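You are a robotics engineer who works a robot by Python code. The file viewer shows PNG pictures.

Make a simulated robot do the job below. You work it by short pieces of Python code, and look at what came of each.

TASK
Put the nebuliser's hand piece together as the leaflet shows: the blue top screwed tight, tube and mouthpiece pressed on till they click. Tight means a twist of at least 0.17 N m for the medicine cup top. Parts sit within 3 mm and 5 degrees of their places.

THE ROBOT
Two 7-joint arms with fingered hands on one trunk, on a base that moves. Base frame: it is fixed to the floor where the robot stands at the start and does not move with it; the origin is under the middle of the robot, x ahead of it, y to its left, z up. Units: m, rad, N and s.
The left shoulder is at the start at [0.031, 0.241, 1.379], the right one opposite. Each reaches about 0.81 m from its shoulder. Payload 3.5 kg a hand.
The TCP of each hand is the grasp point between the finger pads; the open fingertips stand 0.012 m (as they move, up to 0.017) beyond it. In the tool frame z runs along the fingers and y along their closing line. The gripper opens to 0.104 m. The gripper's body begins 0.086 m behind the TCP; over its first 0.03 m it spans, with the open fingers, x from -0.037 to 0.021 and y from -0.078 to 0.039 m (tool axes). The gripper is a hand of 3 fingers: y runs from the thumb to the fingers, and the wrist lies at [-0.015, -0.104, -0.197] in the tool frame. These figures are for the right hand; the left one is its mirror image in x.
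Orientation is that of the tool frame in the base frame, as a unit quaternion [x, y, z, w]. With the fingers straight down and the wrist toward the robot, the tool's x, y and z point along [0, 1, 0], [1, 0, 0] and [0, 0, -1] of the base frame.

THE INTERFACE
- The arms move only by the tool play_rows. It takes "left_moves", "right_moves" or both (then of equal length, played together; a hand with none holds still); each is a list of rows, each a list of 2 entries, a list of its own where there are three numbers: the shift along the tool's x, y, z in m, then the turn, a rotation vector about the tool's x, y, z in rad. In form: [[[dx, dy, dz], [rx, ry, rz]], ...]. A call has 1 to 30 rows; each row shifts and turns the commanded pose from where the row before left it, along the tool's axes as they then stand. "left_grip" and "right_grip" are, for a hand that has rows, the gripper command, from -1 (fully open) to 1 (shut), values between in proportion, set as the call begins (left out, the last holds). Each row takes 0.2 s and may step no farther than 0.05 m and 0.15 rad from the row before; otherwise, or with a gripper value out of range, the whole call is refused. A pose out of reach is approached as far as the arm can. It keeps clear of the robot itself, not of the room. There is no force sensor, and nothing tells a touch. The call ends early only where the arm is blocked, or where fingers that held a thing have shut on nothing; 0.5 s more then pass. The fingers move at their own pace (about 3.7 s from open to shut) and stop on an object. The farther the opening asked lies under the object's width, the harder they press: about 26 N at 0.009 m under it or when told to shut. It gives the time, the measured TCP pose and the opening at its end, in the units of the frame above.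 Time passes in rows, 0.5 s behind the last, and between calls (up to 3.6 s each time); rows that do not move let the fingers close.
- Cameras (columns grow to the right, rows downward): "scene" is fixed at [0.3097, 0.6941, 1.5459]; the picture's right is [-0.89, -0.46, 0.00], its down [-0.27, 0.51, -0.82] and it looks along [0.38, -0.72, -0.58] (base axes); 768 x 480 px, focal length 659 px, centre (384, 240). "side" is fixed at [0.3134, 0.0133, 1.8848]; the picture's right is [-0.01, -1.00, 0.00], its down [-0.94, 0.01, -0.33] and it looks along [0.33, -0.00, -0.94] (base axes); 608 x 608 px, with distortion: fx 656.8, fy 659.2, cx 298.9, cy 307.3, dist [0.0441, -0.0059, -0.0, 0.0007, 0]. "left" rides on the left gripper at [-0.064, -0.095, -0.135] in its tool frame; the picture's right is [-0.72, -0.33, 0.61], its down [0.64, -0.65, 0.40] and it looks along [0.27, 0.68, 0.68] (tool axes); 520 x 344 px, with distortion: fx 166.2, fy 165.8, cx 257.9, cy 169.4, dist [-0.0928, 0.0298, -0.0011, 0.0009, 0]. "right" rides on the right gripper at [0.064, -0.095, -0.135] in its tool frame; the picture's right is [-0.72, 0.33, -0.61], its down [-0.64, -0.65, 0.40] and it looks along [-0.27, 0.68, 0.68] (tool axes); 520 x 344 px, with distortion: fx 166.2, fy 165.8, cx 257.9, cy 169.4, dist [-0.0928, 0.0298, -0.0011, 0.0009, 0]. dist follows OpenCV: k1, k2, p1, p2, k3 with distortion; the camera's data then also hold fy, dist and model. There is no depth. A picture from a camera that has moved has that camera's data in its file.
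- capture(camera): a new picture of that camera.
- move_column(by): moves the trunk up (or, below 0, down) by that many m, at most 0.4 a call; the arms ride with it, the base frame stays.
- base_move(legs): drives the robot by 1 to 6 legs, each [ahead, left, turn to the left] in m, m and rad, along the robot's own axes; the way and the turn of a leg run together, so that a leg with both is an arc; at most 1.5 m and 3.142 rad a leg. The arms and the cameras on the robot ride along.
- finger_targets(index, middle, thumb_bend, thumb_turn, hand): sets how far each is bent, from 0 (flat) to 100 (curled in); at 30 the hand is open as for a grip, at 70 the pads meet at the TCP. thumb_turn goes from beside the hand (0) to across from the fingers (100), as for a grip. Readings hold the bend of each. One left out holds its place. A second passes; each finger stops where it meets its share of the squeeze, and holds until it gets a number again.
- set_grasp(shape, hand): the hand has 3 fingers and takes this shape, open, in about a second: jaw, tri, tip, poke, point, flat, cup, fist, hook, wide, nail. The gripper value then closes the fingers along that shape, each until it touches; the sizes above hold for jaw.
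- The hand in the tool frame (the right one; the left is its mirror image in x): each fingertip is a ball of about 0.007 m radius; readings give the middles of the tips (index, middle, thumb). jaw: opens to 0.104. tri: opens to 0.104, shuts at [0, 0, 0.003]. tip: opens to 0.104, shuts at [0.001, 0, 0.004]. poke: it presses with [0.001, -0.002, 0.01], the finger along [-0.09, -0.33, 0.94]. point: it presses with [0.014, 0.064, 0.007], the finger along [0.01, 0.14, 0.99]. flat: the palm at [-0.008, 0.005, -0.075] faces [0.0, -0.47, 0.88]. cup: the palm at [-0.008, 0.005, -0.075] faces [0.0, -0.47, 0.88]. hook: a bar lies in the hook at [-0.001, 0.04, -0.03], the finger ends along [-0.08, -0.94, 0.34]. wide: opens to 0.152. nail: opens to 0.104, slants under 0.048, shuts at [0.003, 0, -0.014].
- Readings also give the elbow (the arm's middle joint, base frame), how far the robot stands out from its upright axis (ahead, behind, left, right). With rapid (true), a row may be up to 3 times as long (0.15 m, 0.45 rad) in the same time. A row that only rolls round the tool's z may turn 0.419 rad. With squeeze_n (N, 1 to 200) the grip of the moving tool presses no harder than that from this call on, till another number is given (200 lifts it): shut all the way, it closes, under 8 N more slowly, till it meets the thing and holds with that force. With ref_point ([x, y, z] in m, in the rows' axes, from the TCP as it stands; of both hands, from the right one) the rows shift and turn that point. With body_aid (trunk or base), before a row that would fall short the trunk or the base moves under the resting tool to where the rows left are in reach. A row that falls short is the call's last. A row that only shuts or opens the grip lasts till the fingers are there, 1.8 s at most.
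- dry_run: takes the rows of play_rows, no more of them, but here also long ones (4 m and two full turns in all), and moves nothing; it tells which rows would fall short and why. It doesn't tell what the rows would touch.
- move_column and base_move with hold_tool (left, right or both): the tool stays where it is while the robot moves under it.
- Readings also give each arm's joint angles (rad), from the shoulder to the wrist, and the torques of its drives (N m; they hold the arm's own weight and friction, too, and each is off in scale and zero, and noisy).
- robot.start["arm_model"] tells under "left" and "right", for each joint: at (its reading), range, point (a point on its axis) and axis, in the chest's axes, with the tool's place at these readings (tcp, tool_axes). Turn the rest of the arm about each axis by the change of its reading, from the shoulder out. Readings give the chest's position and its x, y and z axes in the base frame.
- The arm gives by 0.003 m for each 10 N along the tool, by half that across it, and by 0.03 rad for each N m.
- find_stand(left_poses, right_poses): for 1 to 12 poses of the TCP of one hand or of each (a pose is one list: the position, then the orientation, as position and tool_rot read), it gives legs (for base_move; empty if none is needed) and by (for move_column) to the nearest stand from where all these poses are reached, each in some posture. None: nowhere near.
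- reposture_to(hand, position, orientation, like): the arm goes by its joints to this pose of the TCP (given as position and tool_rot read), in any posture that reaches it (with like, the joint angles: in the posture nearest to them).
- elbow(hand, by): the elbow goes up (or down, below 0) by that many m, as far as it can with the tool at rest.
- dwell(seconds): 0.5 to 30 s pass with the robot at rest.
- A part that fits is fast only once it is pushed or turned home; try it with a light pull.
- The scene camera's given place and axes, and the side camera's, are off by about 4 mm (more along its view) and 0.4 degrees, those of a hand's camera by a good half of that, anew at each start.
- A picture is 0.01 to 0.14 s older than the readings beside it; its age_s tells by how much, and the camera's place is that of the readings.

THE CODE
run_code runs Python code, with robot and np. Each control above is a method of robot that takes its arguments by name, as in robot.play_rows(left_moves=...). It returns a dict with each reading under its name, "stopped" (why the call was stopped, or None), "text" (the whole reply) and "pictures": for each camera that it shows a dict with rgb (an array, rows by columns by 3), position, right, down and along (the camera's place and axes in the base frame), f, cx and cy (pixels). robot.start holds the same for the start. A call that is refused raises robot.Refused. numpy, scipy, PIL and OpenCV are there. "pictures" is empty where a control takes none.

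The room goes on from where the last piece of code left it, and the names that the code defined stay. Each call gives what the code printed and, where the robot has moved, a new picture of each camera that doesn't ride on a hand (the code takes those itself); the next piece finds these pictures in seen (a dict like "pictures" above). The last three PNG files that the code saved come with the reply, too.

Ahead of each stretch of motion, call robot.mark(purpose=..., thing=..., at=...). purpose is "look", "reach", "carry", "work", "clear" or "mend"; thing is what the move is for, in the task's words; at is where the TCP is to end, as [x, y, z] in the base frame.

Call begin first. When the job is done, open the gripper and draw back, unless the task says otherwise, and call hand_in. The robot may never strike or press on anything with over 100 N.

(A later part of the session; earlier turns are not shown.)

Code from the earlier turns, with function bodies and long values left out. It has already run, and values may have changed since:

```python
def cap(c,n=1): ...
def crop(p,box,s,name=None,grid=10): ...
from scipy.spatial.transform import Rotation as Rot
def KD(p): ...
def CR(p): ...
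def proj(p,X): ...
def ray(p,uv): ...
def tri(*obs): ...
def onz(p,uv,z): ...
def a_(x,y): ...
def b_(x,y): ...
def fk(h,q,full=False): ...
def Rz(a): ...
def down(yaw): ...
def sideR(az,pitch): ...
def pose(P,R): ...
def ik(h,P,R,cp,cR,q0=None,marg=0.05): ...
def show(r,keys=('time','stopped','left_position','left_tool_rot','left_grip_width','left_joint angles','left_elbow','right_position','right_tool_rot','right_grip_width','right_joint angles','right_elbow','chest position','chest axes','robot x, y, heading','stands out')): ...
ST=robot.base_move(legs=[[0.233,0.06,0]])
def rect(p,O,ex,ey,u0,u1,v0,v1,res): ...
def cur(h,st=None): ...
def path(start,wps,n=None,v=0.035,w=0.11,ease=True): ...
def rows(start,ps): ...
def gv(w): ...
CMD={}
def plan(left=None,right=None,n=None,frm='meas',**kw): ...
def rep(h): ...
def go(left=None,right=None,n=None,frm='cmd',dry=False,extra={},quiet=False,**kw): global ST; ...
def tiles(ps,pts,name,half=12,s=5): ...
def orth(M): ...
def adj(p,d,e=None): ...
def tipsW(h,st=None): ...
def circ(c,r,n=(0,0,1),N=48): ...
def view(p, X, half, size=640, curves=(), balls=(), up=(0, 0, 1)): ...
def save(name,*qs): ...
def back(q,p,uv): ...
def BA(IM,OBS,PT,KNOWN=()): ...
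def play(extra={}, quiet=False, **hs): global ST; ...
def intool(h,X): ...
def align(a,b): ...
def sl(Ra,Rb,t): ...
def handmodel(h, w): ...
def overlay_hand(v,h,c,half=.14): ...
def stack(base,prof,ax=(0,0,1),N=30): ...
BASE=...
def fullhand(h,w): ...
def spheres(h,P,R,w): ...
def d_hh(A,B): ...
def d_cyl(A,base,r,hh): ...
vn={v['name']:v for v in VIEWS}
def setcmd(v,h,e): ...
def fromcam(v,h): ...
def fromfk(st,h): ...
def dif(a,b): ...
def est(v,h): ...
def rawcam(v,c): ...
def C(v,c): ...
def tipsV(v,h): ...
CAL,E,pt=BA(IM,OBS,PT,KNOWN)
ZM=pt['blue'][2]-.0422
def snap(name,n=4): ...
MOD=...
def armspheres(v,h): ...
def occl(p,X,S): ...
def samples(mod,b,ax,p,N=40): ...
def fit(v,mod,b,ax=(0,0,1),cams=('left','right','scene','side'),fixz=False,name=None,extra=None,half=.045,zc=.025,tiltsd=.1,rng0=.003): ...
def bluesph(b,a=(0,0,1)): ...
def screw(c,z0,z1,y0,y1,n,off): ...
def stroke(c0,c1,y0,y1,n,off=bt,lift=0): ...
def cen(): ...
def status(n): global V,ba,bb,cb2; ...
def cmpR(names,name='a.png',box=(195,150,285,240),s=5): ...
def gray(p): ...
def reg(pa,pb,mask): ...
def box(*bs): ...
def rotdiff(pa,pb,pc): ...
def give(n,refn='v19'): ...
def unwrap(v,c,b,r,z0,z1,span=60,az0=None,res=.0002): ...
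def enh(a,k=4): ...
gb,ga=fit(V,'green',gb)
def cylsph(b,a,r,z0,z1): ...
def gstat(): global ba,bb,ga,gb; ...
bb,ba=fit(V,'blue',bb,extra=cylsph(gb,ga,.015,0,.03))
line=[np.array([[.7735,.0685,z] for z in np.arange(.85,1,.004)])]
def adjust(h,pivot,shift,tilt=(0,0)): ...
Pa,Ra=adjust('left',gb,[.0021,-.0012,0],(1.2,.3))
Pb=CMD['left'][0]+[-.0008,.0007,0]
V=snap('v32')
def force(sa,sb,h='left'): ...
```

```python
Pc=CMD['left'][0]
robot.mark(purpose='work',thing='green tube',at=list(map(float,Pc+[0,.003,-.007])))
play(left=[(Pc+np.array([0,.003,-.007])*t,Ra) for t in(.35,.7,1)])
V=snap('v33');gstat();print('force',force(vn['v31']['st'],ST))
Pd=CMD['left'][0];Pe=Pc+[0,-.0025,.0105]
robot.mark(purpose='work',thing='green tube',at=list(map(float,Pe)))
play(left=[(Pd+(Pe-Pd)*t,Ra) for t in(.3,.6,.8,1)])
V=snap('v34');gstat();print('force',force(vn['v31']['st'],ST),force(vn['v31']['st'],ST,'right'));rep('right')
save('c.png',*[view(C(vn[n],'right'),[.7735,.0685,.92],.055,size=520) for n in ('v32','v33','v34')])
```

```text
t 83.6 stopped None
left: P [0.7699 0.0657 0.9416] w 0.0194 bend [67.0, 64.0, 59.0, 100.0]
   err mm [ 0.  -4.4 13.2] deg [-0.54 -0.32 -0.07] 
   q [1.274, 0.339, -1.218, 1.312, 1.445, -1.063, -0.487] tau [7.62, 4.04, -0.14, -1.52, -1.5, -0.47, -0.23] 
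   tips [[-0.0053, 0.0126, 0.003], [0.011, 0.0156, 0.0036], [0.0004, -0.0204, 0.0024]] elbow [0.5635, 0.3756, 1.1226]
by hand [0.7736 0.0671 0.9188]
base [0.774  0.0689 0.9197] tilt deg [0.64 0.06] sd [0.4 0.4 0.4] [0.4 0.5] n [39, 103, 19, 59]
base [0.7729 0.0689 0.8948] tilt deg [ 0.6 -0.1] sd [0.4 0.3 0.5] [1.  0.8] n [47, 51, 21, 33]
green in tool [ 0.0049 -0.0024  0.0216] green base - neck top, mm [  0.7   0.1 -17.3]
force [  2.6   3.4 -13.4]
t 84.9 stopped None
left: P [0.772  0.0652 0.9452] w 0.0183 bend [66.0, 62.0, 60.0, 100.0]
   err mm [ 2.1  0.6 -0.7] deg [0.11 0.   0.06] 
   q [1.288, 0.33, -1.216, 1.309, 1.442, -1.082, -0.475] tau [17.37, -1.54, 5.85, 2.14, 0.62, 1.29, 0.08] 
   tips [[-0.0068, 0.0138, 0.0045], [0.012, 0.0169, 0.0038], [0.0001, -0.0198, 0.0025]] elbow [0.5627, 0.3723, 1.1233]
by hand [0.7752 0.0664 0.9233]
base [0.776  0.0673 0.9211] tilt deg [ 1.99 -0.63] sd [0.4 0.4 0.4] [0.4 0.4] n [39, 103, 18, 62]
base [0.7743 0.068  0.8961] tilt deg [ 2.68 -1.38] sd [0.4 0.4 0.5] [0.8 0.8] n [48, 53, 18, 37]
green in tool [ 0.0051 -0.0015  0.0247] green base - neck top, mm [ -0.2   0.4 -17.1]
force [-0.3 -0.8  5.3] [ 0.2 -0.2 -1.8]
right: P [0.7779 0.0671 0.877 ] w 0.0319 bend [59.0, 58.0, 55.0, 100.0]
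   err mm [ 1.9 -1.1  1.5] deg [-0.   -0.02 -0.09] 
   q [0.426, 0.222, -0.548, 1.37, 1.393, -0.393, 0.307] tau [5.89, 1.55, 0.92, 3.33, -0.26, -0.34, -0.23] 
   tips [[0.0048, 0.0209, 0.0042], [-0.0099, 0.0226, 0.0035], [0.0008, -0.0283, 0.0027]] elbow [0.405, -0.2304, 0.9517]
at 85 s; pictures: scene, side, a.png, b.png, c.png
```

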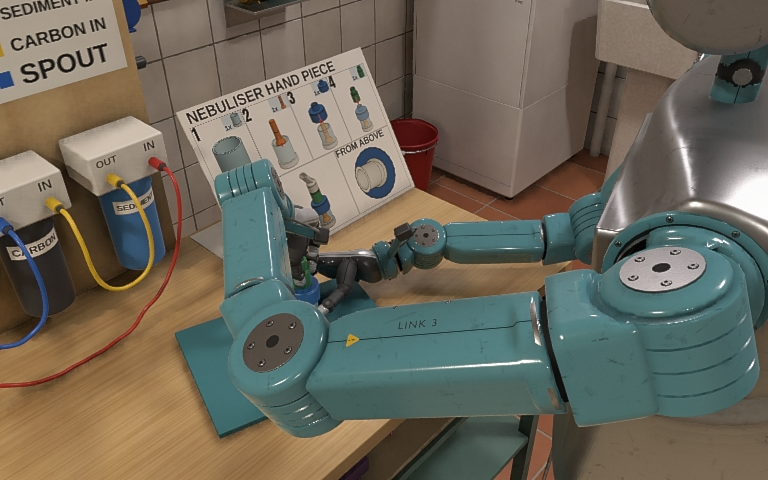

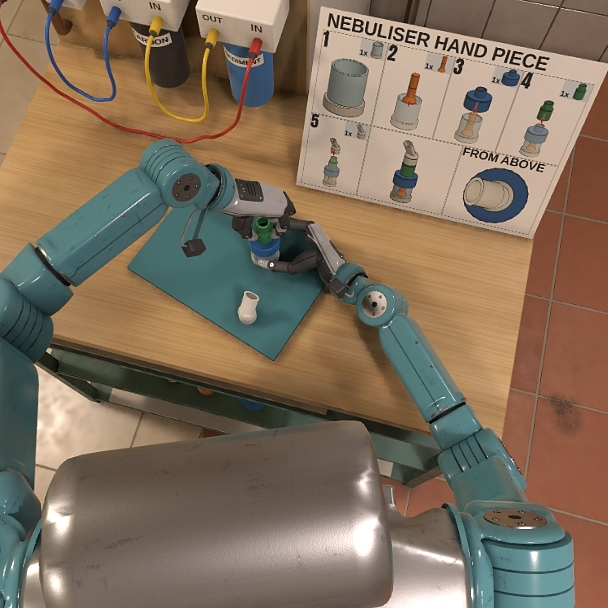

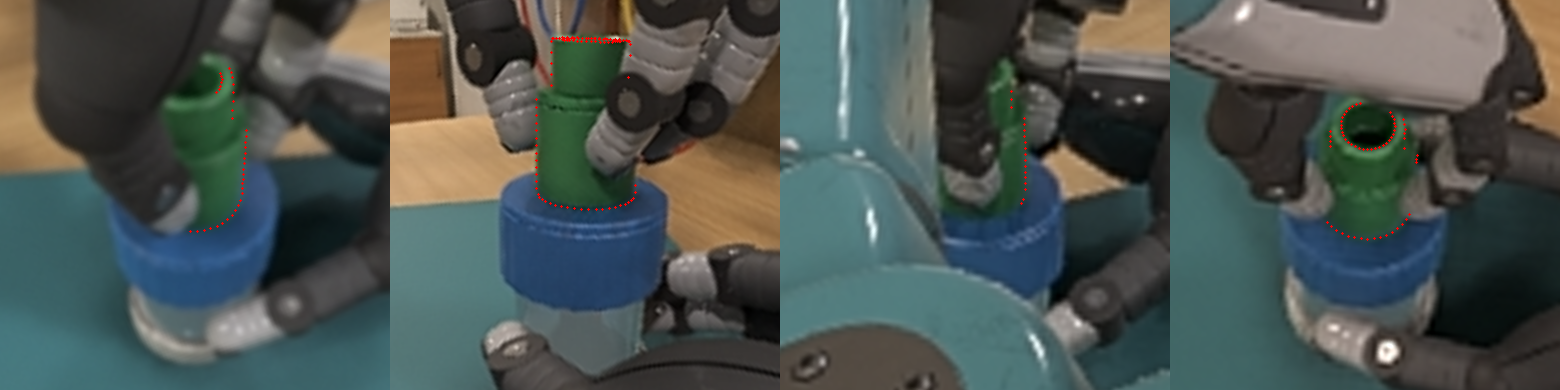

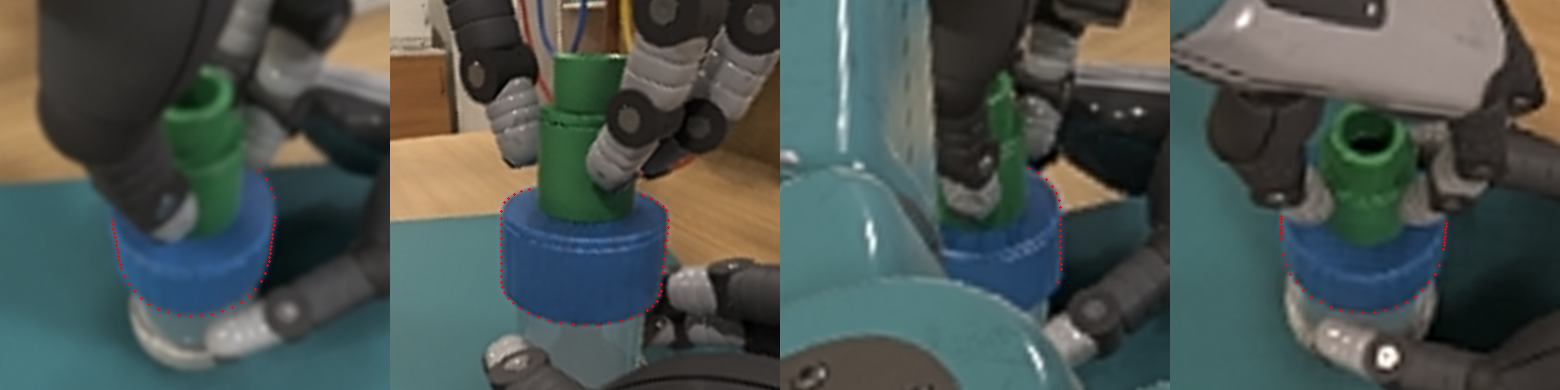

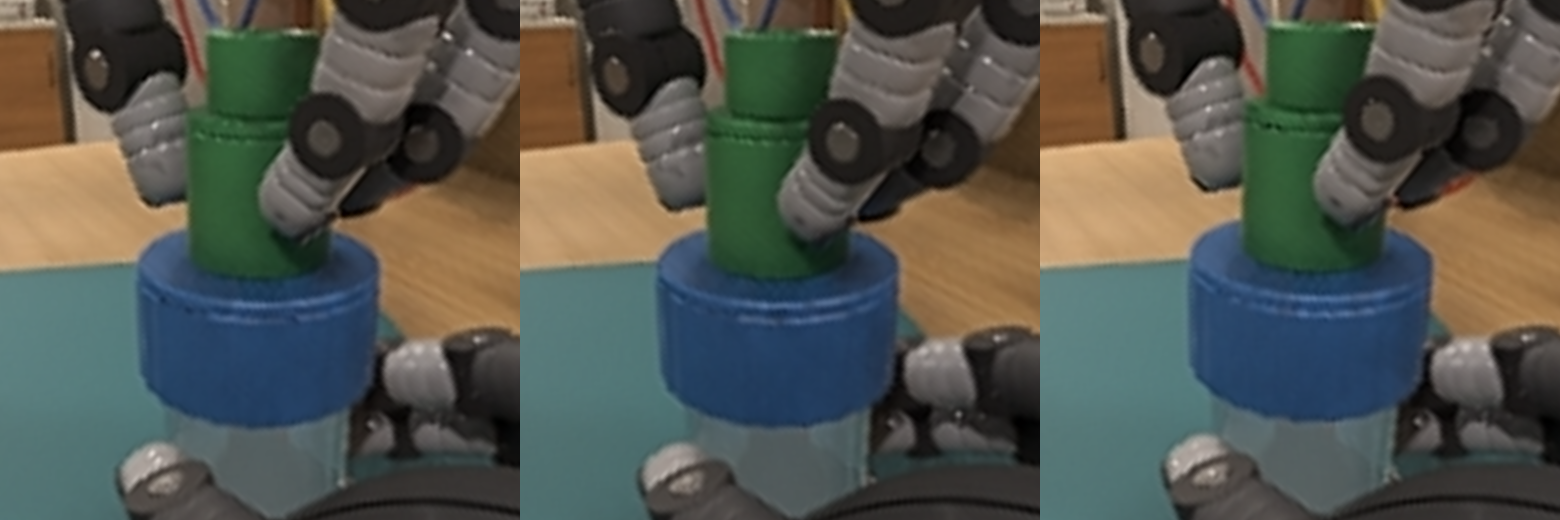

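```python
mb=np.mean([fit(vn[n],'mouth',np.r_[BASE['mouth'][:2],ZM],tiltsd=.005,fixz=True)[0] for n in('v3','v10','v28')],0);print(mb,pt['mouth']-mb)
RM=down(-90);PM=np.r_[mb[:2],ZM+.0155]-RM@np.array([.002,0,0])
Pn=Pe+[-.0008,.0015,-.0055]
w=[(Pn+[0,0,.025],Ra),(Pn+[-.025,.008,.040],sl(Ra,RM,.2)),(PM+[.012,0,.092],sl(Ra,RM,.85)),(PM+[0,0,.05],RM),(PM,RM)]
pl=path((Pn,Ra),w,n=12)
A=spheres('right',*est(V,'right'),.036)
def mouthsph(b,d): return np.r_[np.array([np.r_[b+[0,0,.022]+t*(d-[0,0,.022]),.0135] for t in np.linspace(0,.9,8)])]
md=pt['mouth']-mb;MS=mouthsph(mb,md)
for P_,R_ in pl:
    B=spheres('left',P_,R_,.05);print(P_,np.round([d_hh(A,B),d_cyl(B,gb,.015,.03),d_cyl(B,gb,.011,.046),d_hh(B,MS),d_cyl(B,mb,.015,.025)],3))
print(d_hh(spheres('left',PM,RM,.024),MS[2:]))
print(robot.dry_run(left_moves=rows(CMD['left'],[(Pn,Ra)]+pl))['text'])
```

```text
base [0.6643 0.097  0.851 ] tilt deg [ 0.02 -0.  ] sd [0.3 0.3 0.1] [0.3 0.3] n [38, 38, 0, 38]
base [0.6634 0.0972 0.851 ] tilt deg [-0.02  0.02] sd [0.4 0.5 0.1] [0.3 0.3] n [0, 22, 0, 38]
base [0.664  0.0965 0.851 ] tilt deg [-0.02  0.02] sd [0.3 0.4 0.1] [0.3 0.3] n [38, 18, 38, 38]
[0.6639 0.0969 0.851 ] [ 0.0149 -0.0102  0.0544]
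[0.7691 0.0661 0.953 ] [0.036 0.009 0.013 0.074 0.101]
[0.769  0.0661 0.9662] [0.047 0.012 0.013 0.081 0.11 ]
[0.7548 0.0706 0.9778] [0.059 0.017 0.008 0.079 0.111]
[0.7339 0.0775 0.9798] [0.063 0.022 0.015 0.07  0.103]
[0.7095 0.0864 0.9753] [0.064 0.035 0.034 0.059 0.092]
[0.6861 0.0943 0.9669] [0.062 0.055 0.057 0.045 0.081]
[0.672  0.0969 0.956 ] [0.063 0.069 0.072 0.034 0.07 ]
[0.6641 0.0969 0.934 ] [0.06  0.077 0.08  0.014 0.048]
[0.6619 0.0969 0.9114] [0.053 0.077 0.077 0.002 0.028]
[0.6619 0.0969 0.8929] [0.048 0.072 0.075 0.004 0.013]
[0.6619 0.0969 0.8776] [0.045 0.071 0.075 0.009 0.008]
[0.6619 0.0969 0.8665] [0.044 0.071 0.075 0.008 0.008]
0.0039840797694327985
every row is in reach
left fingertips at the last pose, as now bent (base frame): [[0.656, 0.083, 0.864], [0.675, 0.079, 0.864], [0.663, 0.116, 0.865]]
at 85 s; pictures: scene, side
```

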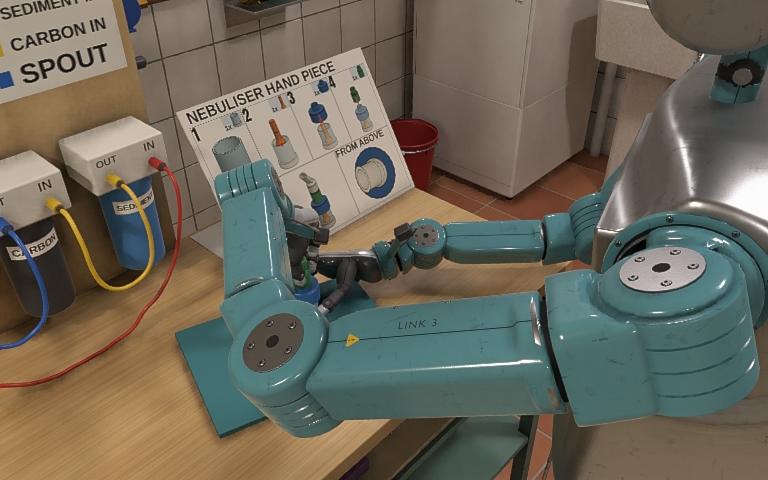

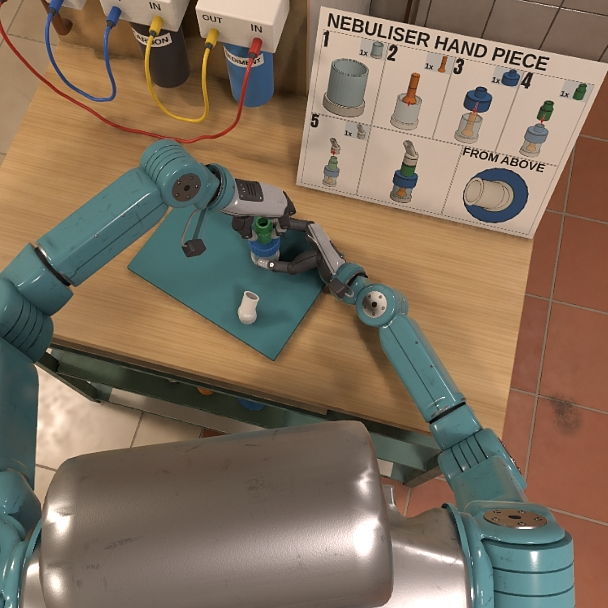

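```python
RM=down(-100);PM=np.r_[mb[:2],ZM+.0155]-RM@np.array([.0025,0,0])
w=[(Pn+[0,0,.027],Ra),(Pn+[-.025,.008,.042],sl(Ra,RM,.2)),(PM+[.014,-.005,.092],sl(Ra,RM,.85)),(PM+[.001,-.005,.05],RM),(PM,RM)]
pl=path((Pn,Ra),w,n=12)
cl=[]
for P_,R_ in path((Pn,Ra),w,n=36):
    B=spheres('left',P_,R_,.054);cl.append([d_hh(A,B),d_cyl(B,gb,.015,.03),d_cyl(B,gb,.011,.046),d_hh(B,MS),d_cyl(B,mb,.015,.025)])
print(np.min(cl,0),d_hh(spheres('left',PM,RM,.024),MS[2:]))
t=robot.dry_run(left_moves=rows(CMD['left'],[(Pn,Ra)]+pl))['text'];print(t)
assert np.min(cl)>.007 and 'every row' in t
robot.mark(purpose='clear',thing='green tube',at=list(map(float,Pn)))
play(left=[(Pn,Ra)]*3,extra=dict(left_grip=gv(.054)))
assert ST['left_grip_width']>.034
robot.mark(purpose='reach',thing='mouthpiece',at=list(map(float,PM)))
play(left=pl)
V=snap('v35')
mb,ma=fit(V,'mouth',mb,name='a.png',tiltsd=.005,fixz=True);Pm,Rm=est(V,'left');print('in tool',Rm.T@(mb-Pm))
MOD['stack']=[('c',.0005,.0255,'near'),('s',.001,.025,.0257),('c',.0262,.0148,'near'),('s',.028,.054,.015),('s',.059,.070,.011),('c',.0712,.008,'all'),('c',.0712,.0108,'far'),('s',-.025,-.012,.0207),('c',-.0395,.024,'near')]
bb,ba=fit(V,'stack',bb,name='b.png',zc=.02,half=.065);rep('right');print('green top',bb+ba*.0712)
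```

```text
[0.0281 0.0107 0.0113 0.01   0.0082] 0.004289128557517266
every row is in reach
left fingertips at the last pose, as now bent (base frame): [[0.654, 0.085, 0.864], [0.672, 0.078, 0.864], [0.666, 0.116, 0.865]]
t 86.0 stopped None
left: P [0.769  0.0652 0.9421] w 0.0445 bend [51.0, 51.0, 55.0, 100.0]
   err mm [-0.1 -0.9  1.7] deg [0.11 0.   0.06] 
   q [1.279, 0.337, -1.216, 1.318, 1.436, -1.075, -0.473] tau [13.96, -0.62, 4.04, 1.35, 0.23, 0.59, 0.06] 
   tips [[-0.0069, 0.0302, 0.0039], [0.0115, 0.0317, 0.004], [0.0008, -0.0331, 0.0034]] elbow [0.5639, 0.3704, 1.1229]
t 89.0 stopped None
left: P [0.6622 0.0972 0.8671] w 0.0533 bend [50.0, 49.0, 49.0, 100.0]
   err mm [ 0.8 -0.1  0.6] deg [-0.02 -0.23 -0.1 ] 
   q [1.098, 0.499, -1.281, 1.578, 1.538, -1.1, -0.857] tau [12.22, 0.32, 4.12, 1.92, 0.31, 0.47, 0.07] 
   tips [[-0.0063, 0.0343, 0.0037], [0.0114, 0.0343, 0.0038], [-0.0006, -0.0351, 0.0031]] elbow [0.5224, 0.4171, 1.0812]
base [0.6645 0.0965 0.851 ] tilt deg [-0.   -0.03] sd [0.3 0.4 0.1] [0.3 0.3] n [26, 2, 26, 27]
in tool [0.0024 0.0001 0.0166]
base [0.7732 0.0683 0.8958] tilt deg [ 0.36 -0.46] sd [0.4 0.3 0.4] [0.2 0.2] n [55, 165, 0, 170]
right: P [0.7769 0.0682 0.8771] w 0.032 bend [59.0, 58.0, 55.0, 100.0]
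   err mm [0.9 0.  1.6] deg [-0.24 -0.24 -0.06] 
   q [0.426, 0.222, -0.548, 1.37, 1.393, -0.393, 0.304] tau [6.52, 0.49, 1.27, 4.17, -0.02, -0.11, -0.15] 
   tips [[0.0048, 0.0209, 0.0042], [-0.0104, 0.0239, 0.0038], [0.0, -0.0285, 0.003]] elbow [0.4085, -0.2348, 0.9535]
green top [0.7737 0.0677 0.967 ]
at 89 s; pictures: scene, side, a.png, b.png
```

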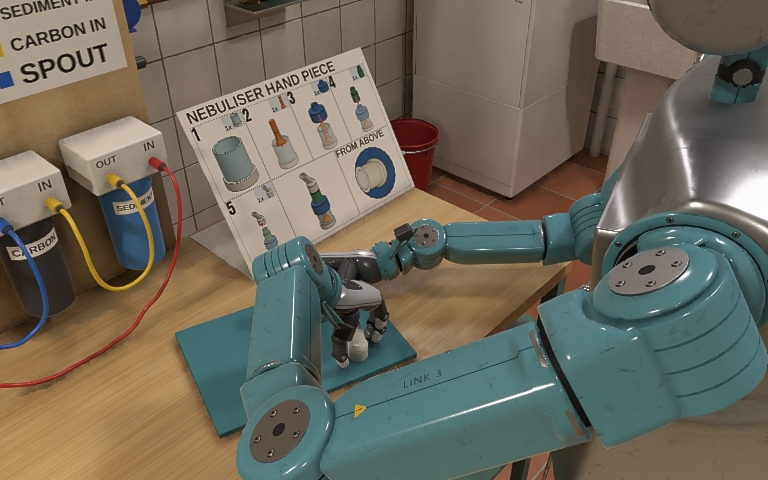

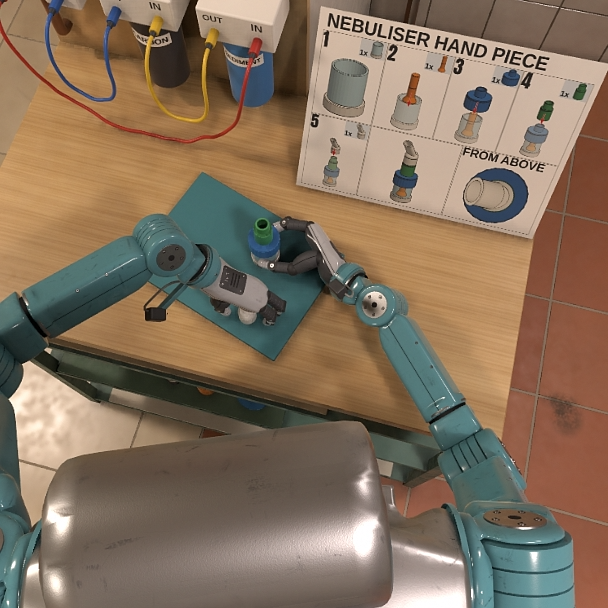

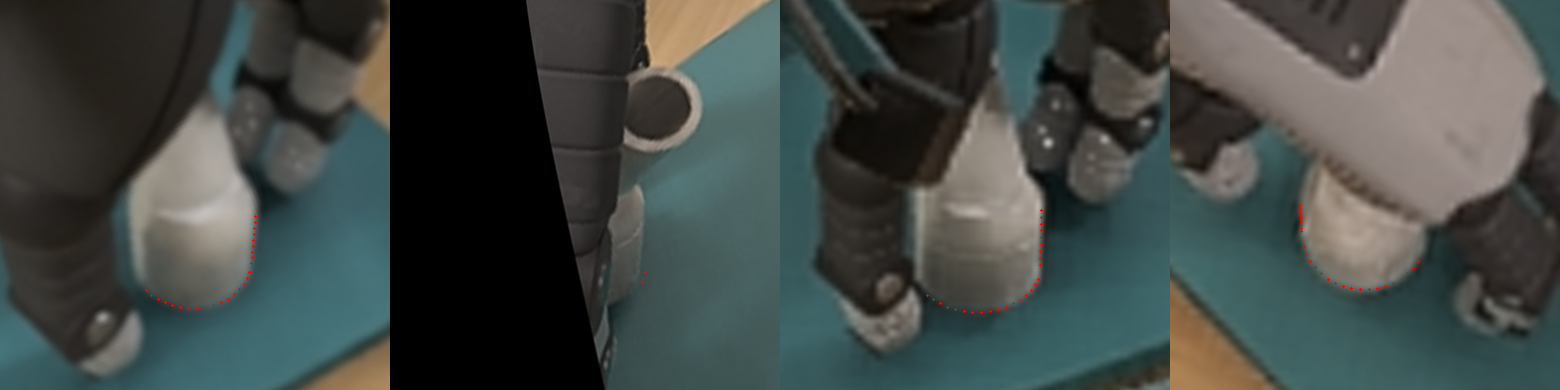

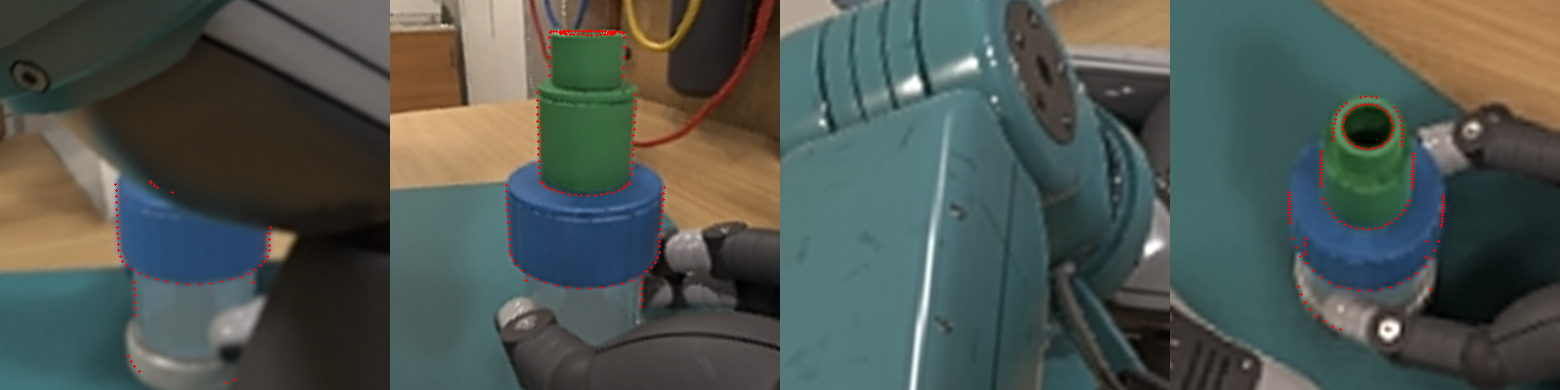

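```python
play(left=[CMD['left']],extra=dict(left_grip=1,squeeze_n=22))
V=snap('v36')
mb,ma=fit(V,'mouth',mb,name='c.png',tiltsd=.02,fixz=True);Pm,Rm=est(V,'left');mt=Rm.T@(mb-Pm);print('in tool',mt)
assert .012<ST['left_grip_width']<.031
gtop=bb+ba*.0712
RM2=down(-80);PM2=gtop+[0,0,.0035]-RM2@mt
w=[(PM+[0,0,.03],RM),(PM+[.02,-.002,.10],sl(RM,RM2,.4)),(PM2+[-.03,.008,.009],sl(RM,RM2,.9)),(PM2,RM2)]
A=spheres('right',*est(V,'right'),.036)
cl=[[d_hh(A,spheres('left',P_,R_,.024)),d_cyl(np.r_[spheres('left',P_,R_,.024),cylsph(P_+R_@mt,[0,0,1],.015,0,.01)],gtop-[0,0,.046],.015,.046)] for P_,R_ in path(CMD['left'],w,n=11)]
print(np.round(cl,3).T);assert np.min(cl,0)[0]>.015
robot.mark(purpose='carry',thing='mouthpiece',at=list(map(float,PM2)))
go(left=w,n=11)
V=snap('v37',6)
def mstat():
    global mb,ma,bb,ba
    Pm,Rm=est(V,'left');print('by hand',Pm+Rm@mt)
    mb,ma=fit(V,'mouth',Pm+Rm@mt,name='a.png',zc=0.005,half=.05,tiltsd=.05)
    bb,ba=fit(V,'stack',bb,extra=cylsph(mb,ma,.015,0,.04))
    print('in tool',Rm.T@(mb-Pm),'mouth base - tube top, mm',((mb-bb-ba*.0712)*1000).round(1))
    line=[np.array([bb+ba*z for z in np.arange(-.04,.14,.004)])]
    save('b.png',*[view(C(V,c),bb+[0,0,.07],.06,size=520,curves=line) for c in ('left','right','side')])
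mstat()
```

```text
t 90.8 stopped None
left: P [0.6623 0.097  0.8674] w 0.0207 bend [63.0, 64.0, 60.0, 100.0]
   err mm [ 0.9 -0.3  0.9] deg [ 0.09 -0.24 -0.1 ] 
   q [1.1, 0.499, -1.281, 1.578, 1.536, -1.1, -0.857] tau [12.09, 0.45, 4.06, 1.65, 0.42, 0.41, 0.05] 
   tips [[-0.0076, 0.0159, 0.0044], [0.0114, 0.0155, 0.0044], [-0.0012, -0.0199, 0.0028]] elbow [0.5262, 0.4186, 1.0831]
base [0.6644 0.0966 0.851 ] tilt deg [ 0.3  -0.28] sd [0.4 0.5 0.1] [1. 1.] n [19, 0, 21, 17]
in tool [0.0019 0.0002 0.017 ]
[[0.053 0.056 0.059 0.064 0.07  0.07  0.072 0.079 0.081 0.077 0.071]
 [0.073 0.073 0.074 0.073 0.064 0.052 0.034 0.019 0.01  0.006 0.001]]
t 93.6 stopped None
left: P [0.7719 0.0669 0.9902] w 0.0205 bend [63.0, 64.0, 60.0, 100.0]
   err mm [ 0.1 -0.6  2.7] deg [-0.11 -0.01 -0.02] 
   q [1.367, 0.318, -1.183, 1.288, 1.527, -1.187, -0.553] tau [14.58, 0.14, 4.01, 1.47, 0.25, 0.63, 0.06] 
   tips [[-0.0062, 0.0157, 0.0035], [0.0114, 0.0155, 0.0044], [-0.0006, -0.0195, 0.0031]] elbow [0.572, 0.3672, 1.1444]
by hand [0.7735 0.0668 0.9731]
base [0.7731 0.0674 0.9735] tilt deg [ 1.17 -1.03] sd [0.4 0.4 0.5] [1.2 1.2] n [19, 30, 16, 18]
base [0.7731 0.0688 0.8955] tilt deg [ 1.37 -0.51] sd [0.3 0.3 0.5] [0.3 0.2] n [106, 165, 5, 105]
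in tool [ 0.0016 -0.0006  0.0166] mouth base - tube top, mm [-1.8 -0.7  6.8]
at 94 s; pictures: scene, side, c.png, a.png, b.png
```

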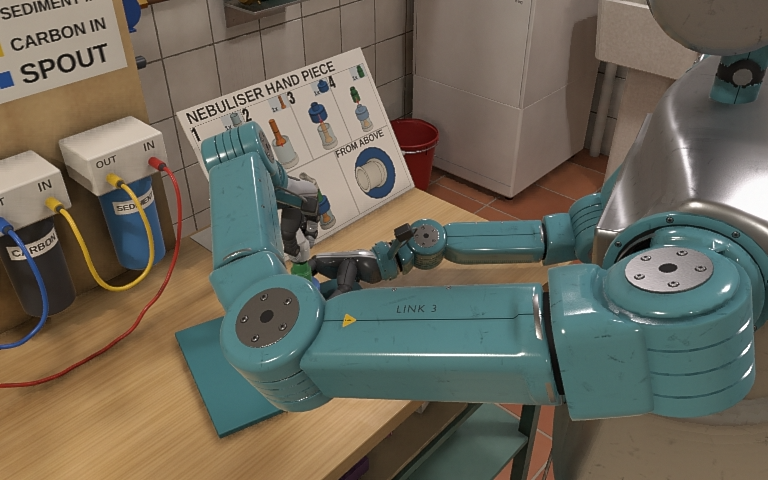

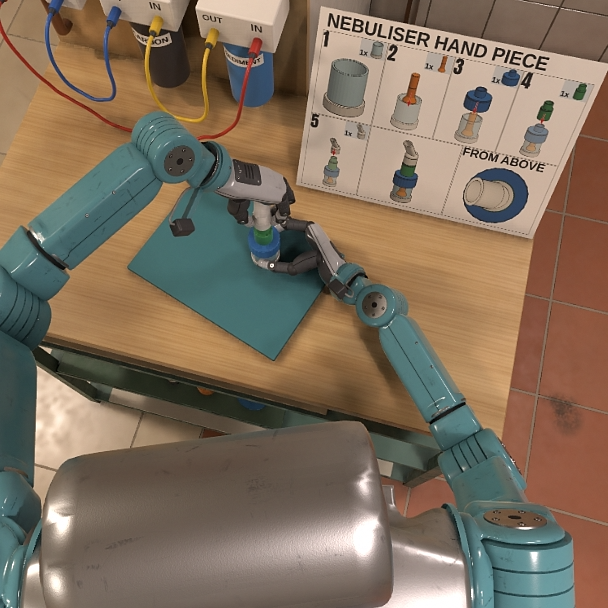

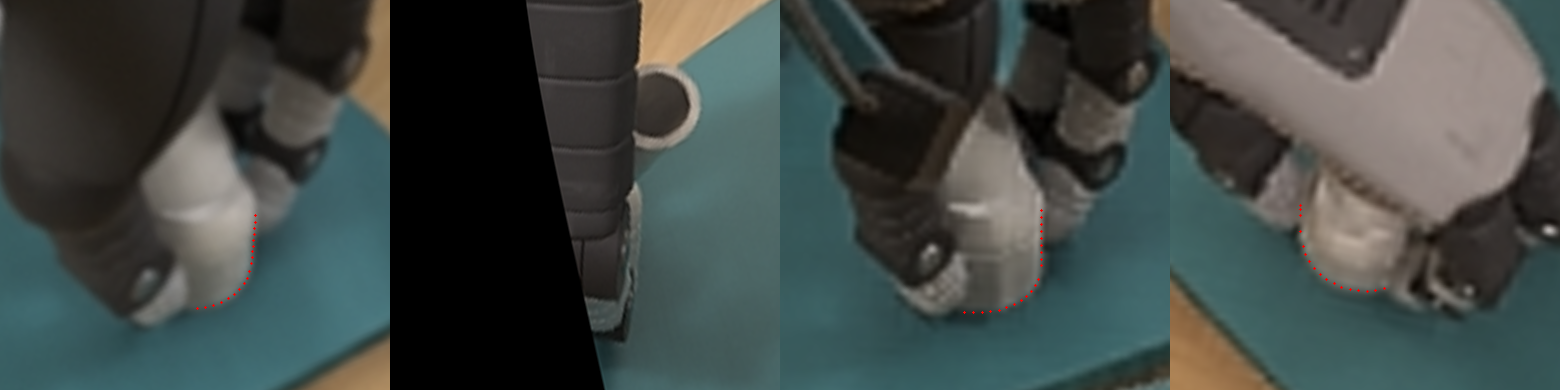

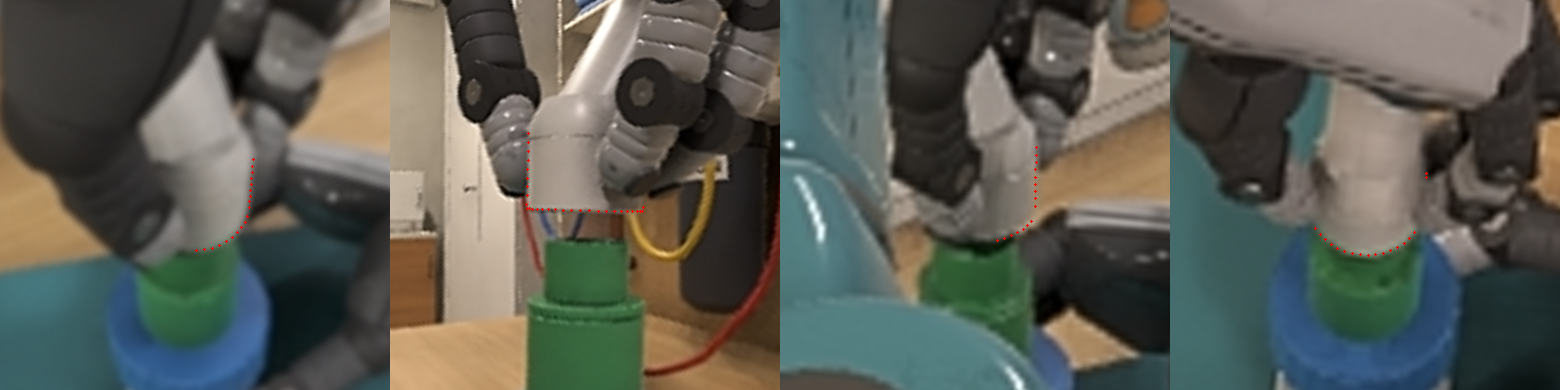

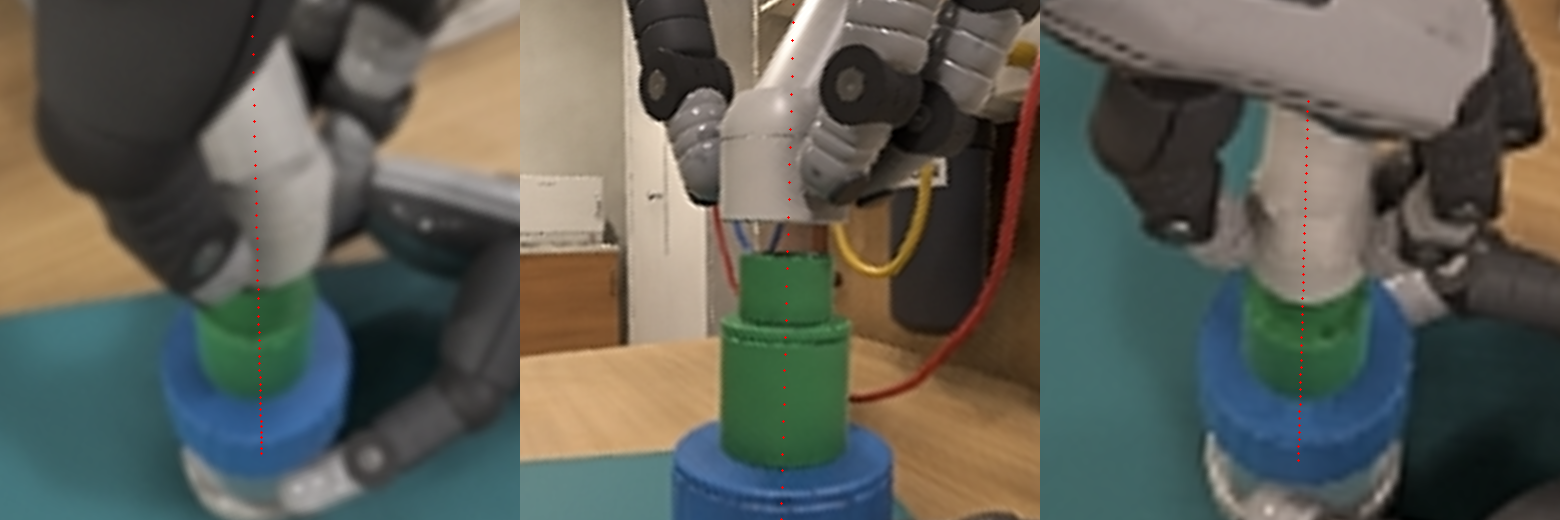

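```python
Pa,Ra=adjust('left',mb,[.0014,.0007,0],(-.3,.3))
robot.mark(purpose='work',thing='mouthpiece',at=list(map(float,Pa-[0,0,.014])))
play(left=[(Pa+[0,0,d],Ra) for d in(-.001,-.004,-.007,-.0105,-.014)])
V=snap('v38');mstat();print('force',force(vn['v37']['st'],ST))
```

```text
t 95.1 stopped None
left: P [0.7741 0.0673 0.977 ] w 0.0204 bend [64.0, 63.0, 60.0, 100.0]
   err mm [ 1.  -1.   3.5] deg [ 0.2   0.18 -0.02] 
   q [1.344, 0.314, -1.185, 1.272, 1.517, -1.169, -0.576] tau [13.16, 0.35, 3.28, 1.03, -0.02, 0.32, 0.01] 
   tips [[-0.0062, 0.0157, 0.0035], [0.0114, 0.0155, 0.0044], [-0.0006, -0.0195, 0.0031]] elbow [0.5725, 0.3674, 1.1433]
by hand [0.7757 0.0671 0.9601]
base [0.7744 0.0681 0.9608] tilt deg [ 1.67 -0.06] sd [0.4 0.5 0.5] [1.3 1.2] n [20, 26, 15, 20]
base [0.773  0.0686 0.8959] tilt deg [ 1.1  -0.51] sd [0.4 0.3 0.5] [0.3 0.2] n [104, 97, 7, 100]
in tool [ 0.0008 -0.0011  0.0163] mouth base - tube top, mm [ 0.1  0.1 -6.3]
force [ 0.1  0.5 -2.5]
at 95 s; pictures: scene, side, a.png, b.png
```

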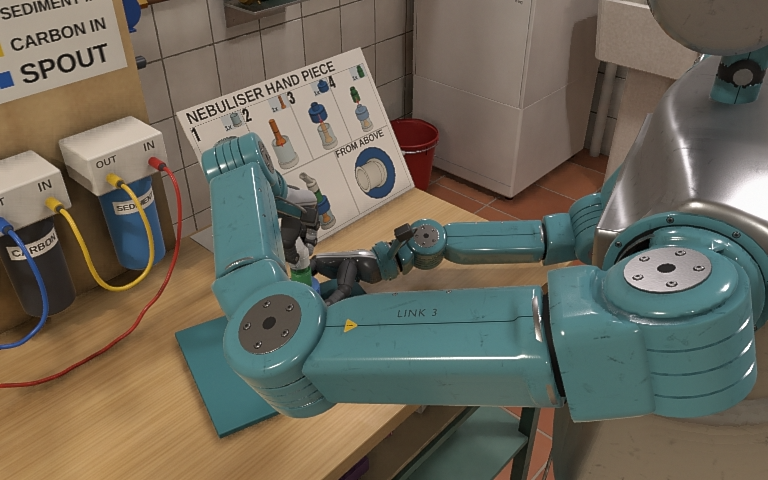

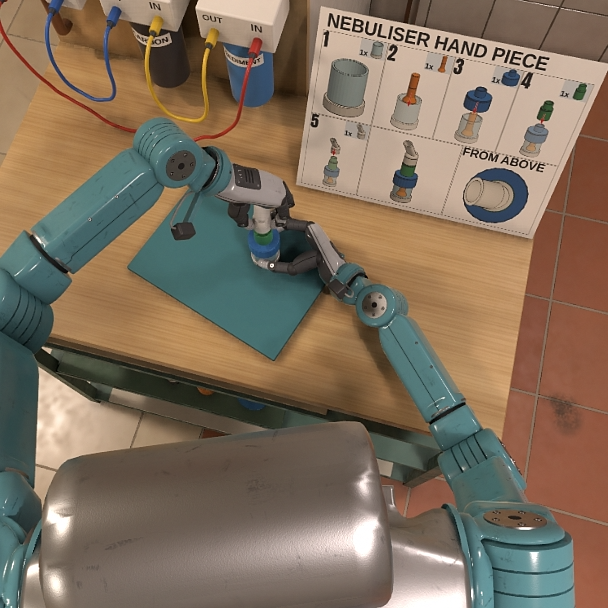

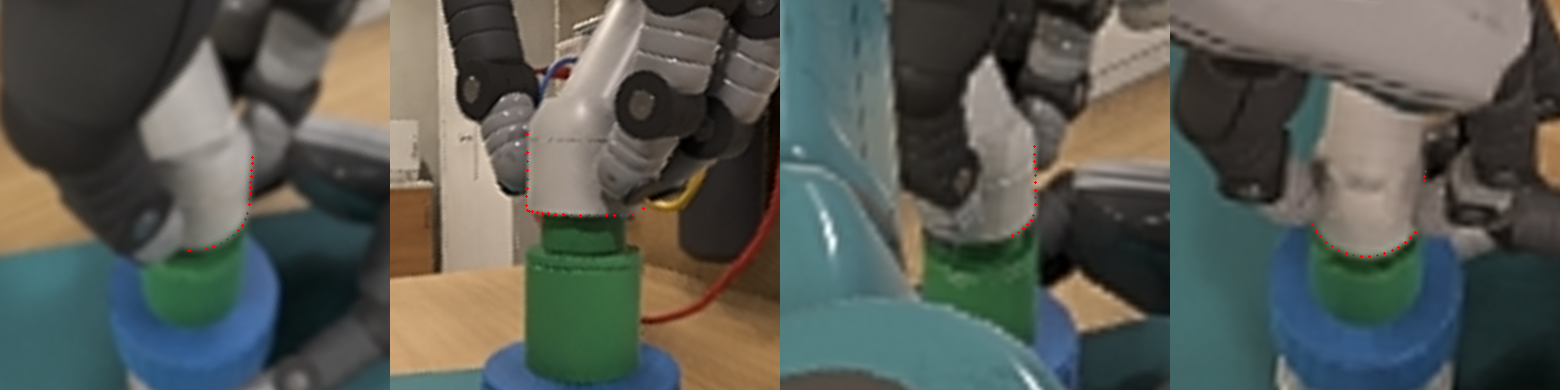

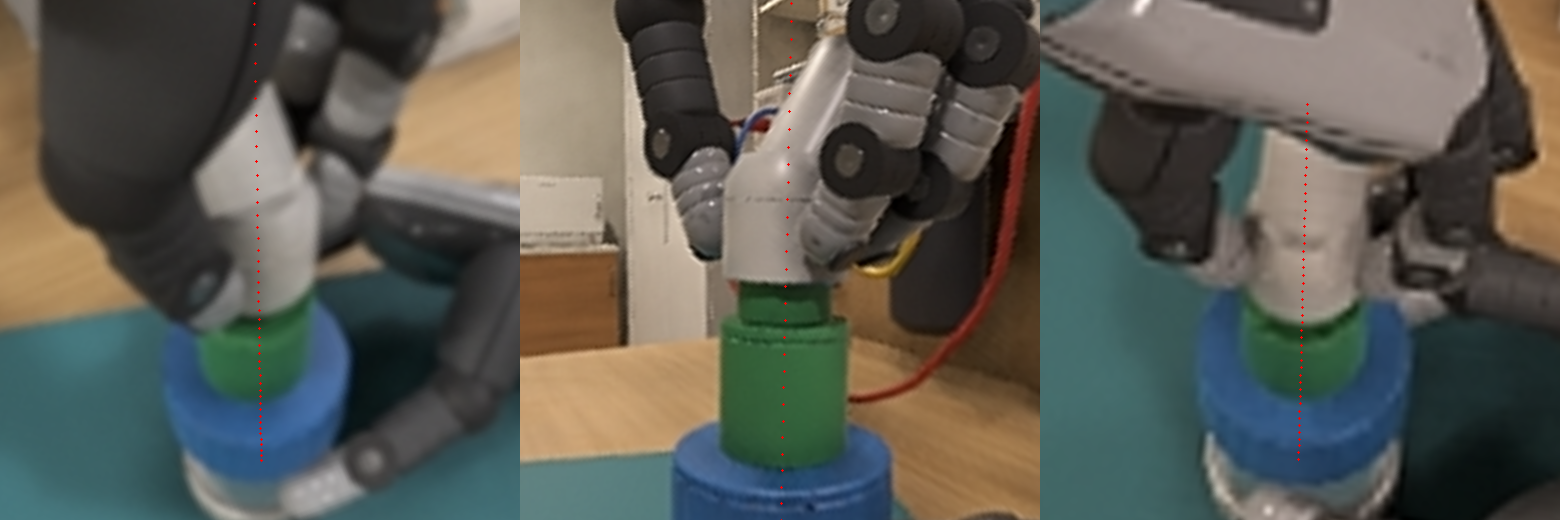

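```python
Pb=CMD['left'][0]
steps=[(-.0005,0,-.0035),(-.001,.0002,-.007),(-.0012,.0005,-.0105),(-.0012,.0015,-.014),(-.0012,.0028,-.017),(-.0012,.0038,-.0195),(-.0012,.0044,-.021)]
robot.mark(purpose='work',thing='mouthpiece',at=list(map(float,Pb+steps[-1])))
play(left=[(Pb+s,Ra) for s in steps])
V=snap('v39');mstat();print('force',force(vn['v37']['st'],ST));rep('right')
```

```text
t 96.9 stopped None
left: P [0.7725 0.0671 0.965 ] w 0.0197 bend [64.0, 64.0, 60.0, 100.0]
   err mm [ 0.6 -5.6 12.5] deg [-0.56 -0.35 -0.24] 
   q [1.312, 0.325, -1.183, 1.281, 1.508, -1.141, -0.593] tau [6.98, 3.88, -0.72, -1.48, -1.41, -1.38, -0.15] 
   tips [[-0.0064, 0.0153, 0.0023], [0.0114, 0.0155, 0.0044], [-0.0006, -0.0195, 0.0031]] elbow [0.5659, 0.3709, 1.1308]
by hand [0.7737 0.0676 0.9476]
base [0.7725 0.0692 0.9509] tilt deg [0.63 0.74] sd [0.4 0.5 0.5] [1.4 1.4] n [19, 23, 17, 19]
base [0.7721 0.0692 0.8955] tilt deg [ 0.18 -0.08] sd [0.3 0.3 0.5] [0.3 0.2] n [90, 95, 20, 94]
in tool [ 0.001  -0.0016  0.0137] mouth base - tube top, mm [  0.2   0.1 -15.8]
force [ -0.1   5.3 -13.7]
right: P [0.7762 0.0685 0.877 ] w 0.032 bend [59.0, 57.0, 55.0, 100.0]
   err mm [0.2 0.3 1.5] deg [-0.24 -0.37 -0.16] 
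   q [0.426, 0.218, -0.548, 1.367, 1.395, -0.391, 0.3] tau [6.16, 0.76, 1.04, 5.03, 0.01, -0.39, -0.06] 
   tips [[0.0048, 0.0209, 0.0042], [-0.0104, 0.0239, 0.0038], [-0.0014, -0.0282, 0.0031]] elbow [0.4085, -0.2348, 0.9535]
at 97 s; pictures: scene, side, a.png, b.png
```

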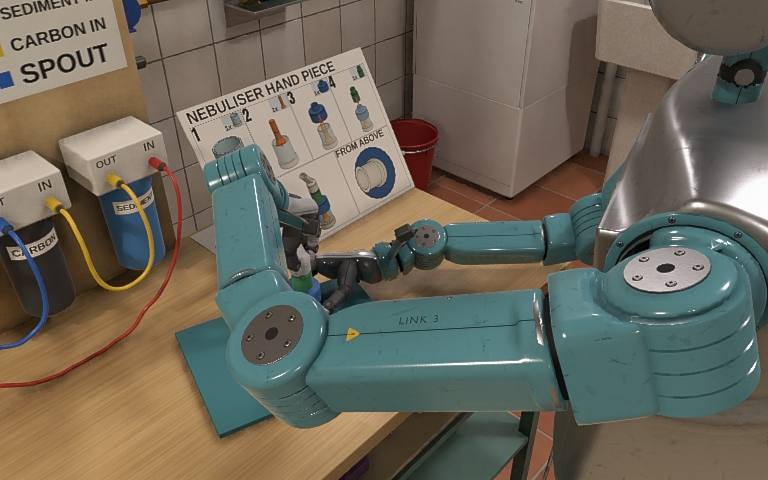

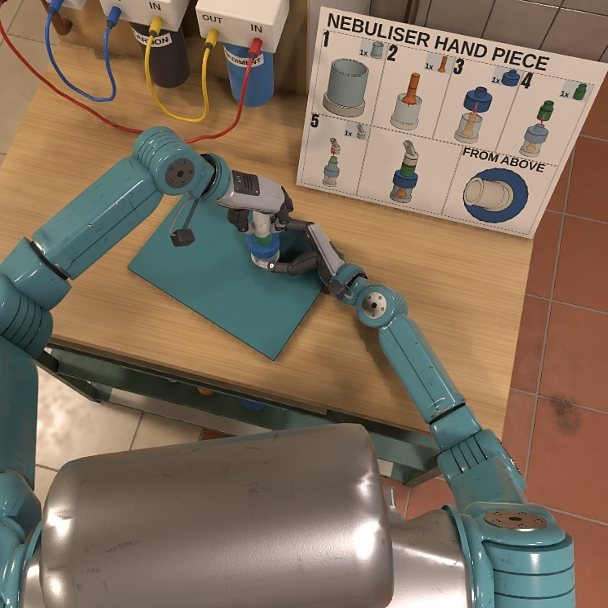

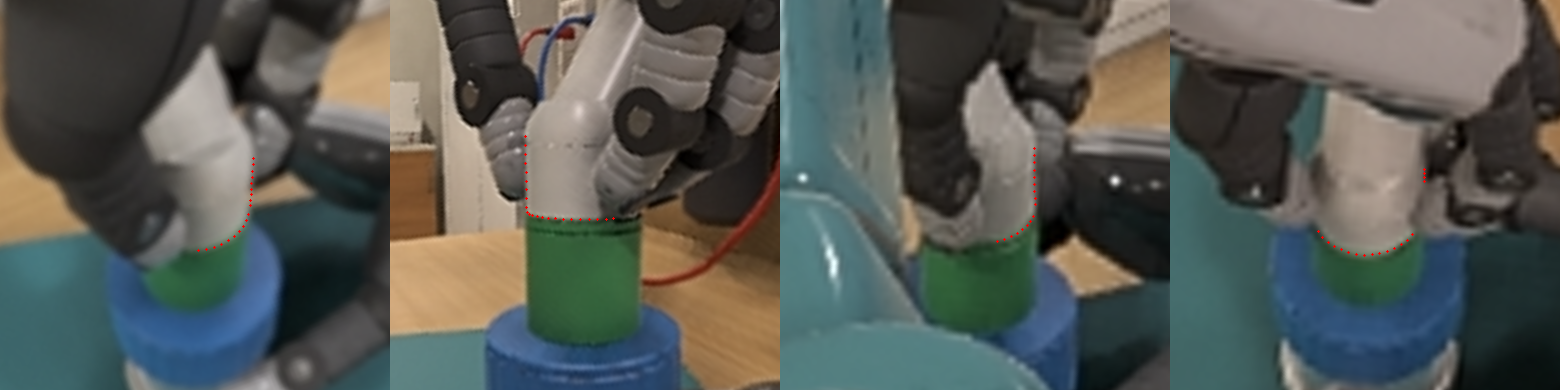

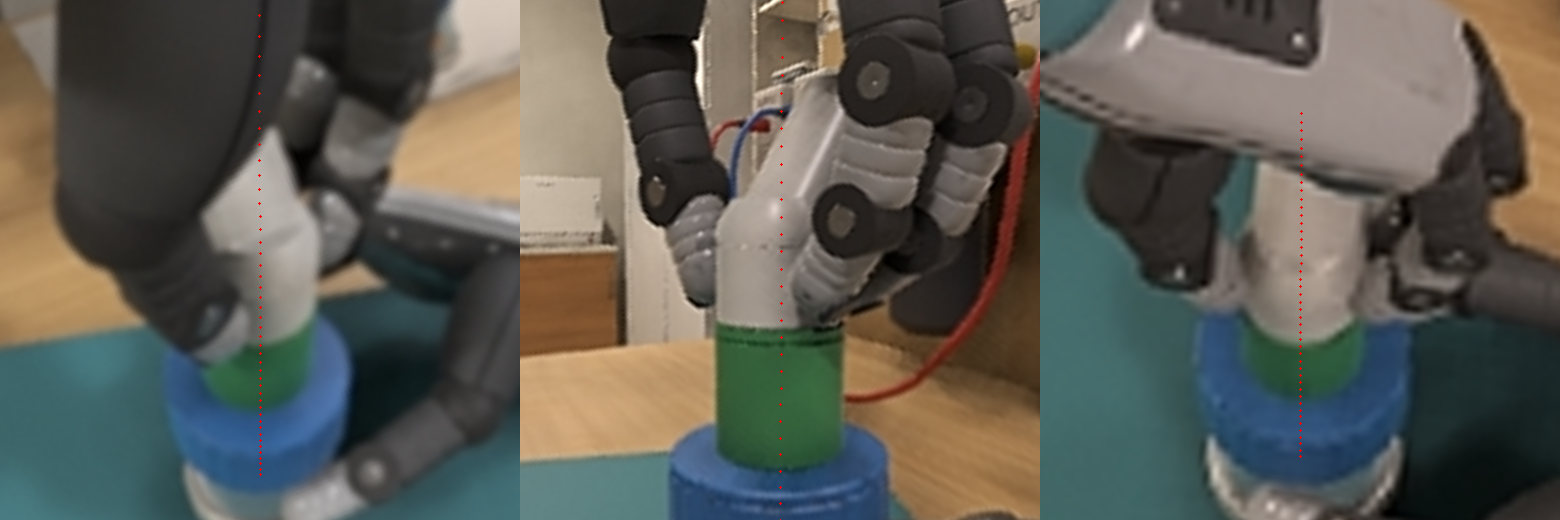

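```python
Pd=CMD['left'][0];Pe=Pd+[-.0005,-.0055,.0165]
robot.mark(purpose='work',thing='mouthpiece',at=list(map(float,Pe)))
play(left=[(Pd+(Pe-Pd)*t,Ra) for t in(.3,.6,.8,1)])
V=snap('v40');mstat();print('force',force(vn['v37']['st'],ST),force(vn['v37']['st'],ST,'right'));rep('right')
save('c.png',*[view(C(vn[n],'right'),[.7735,.0685,.94],.065,size=640) for n in ('v39','v40')])
for n in ('v33','v35','v39','v40'): give(n,'v28')
```

```text
t 98.2 stopped None
left: P [0.7729 0.0675 0.9693] w 0.0182 bend [64.0, 63.0, 60.0, 100.0]
   err mm [1.5 0.3 0.3] deg [ 0.09  0.05 -0.02] 
   q [1.326, 0.316, -1.183, 1.279, 1.503, -1.161, -0.576] tau [17.11, -1.45, 5.54, 1.97, 0.9, 0.76, 0.13] 
   tips [[-0.0064, 0.0158, 0.0043], [0.0127, 0.0154, 0.0052], [-0.0006, -0.0195, 0.0031]] elbow [0.5674, 0.3668, 1.1339]
by hand [0.7745 0.0672 0.9516]
base [0.7735 0.0678 0.9519] tilt deg [ 1.43 -0.72] sd [0.4 0.5 0.5] [1.3 1.3] n [19, 30, 16, 17]
base [0.7728 0.069  0.8962] tilt deg [ 0.78 -1.5 ] sd [0.3 0.3 0.5] [0.3 0.2] n [95, 97, 17, 96]
in tool [ 0.001  -0.0006  0.0167] mouth base - tube top, mm [ -0.2   0.6 -15.5]
force [-1.6 -0.3  5.1] [ 0.2 -1.3 -1.4]
right: P [0.7764 0.0677 0.8771] w 0.0318 bend [59.0, 58.0, 55.0, 100.0]
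   err mm [ 0.4 -0.5  1.6] deg [-0.13 -0.36 -0.04] 
   q [0.426, 0.222, -0.548, 1.375, 1.391, -0.393, 0.307] tau [6.01, 1.91, 1.27, 3.16, -0.14, -0.02, -0.17] 
   tips [[0.0062, 0.0211, 0.0043], [-0.0104, 0.0239, 0.0038], [0.0005, -0.0274, 0.003]] elbow [0.4029, -0.2323, 0.9536]
v33 cap down vs v20 1.41 hand [-0.64  0.24  1.21] [-0.   -0.2  -0.06]
v35 cap down vs v20 1.28 hand [0.   0.19 1.08] [ 0.01 -0.15 -0.06]
v39 cap down vs v20 2.02 hand [-0.59  0.37  0.92] [-0.01 -0.28 -0.07]
v40 cap down vs v20 1.26 hand [-0.23  0.34  1.76] [ 0.08 -0.22  0.07]
at 98 s; pictures: scene, side, a.png, b.png, c.png
```

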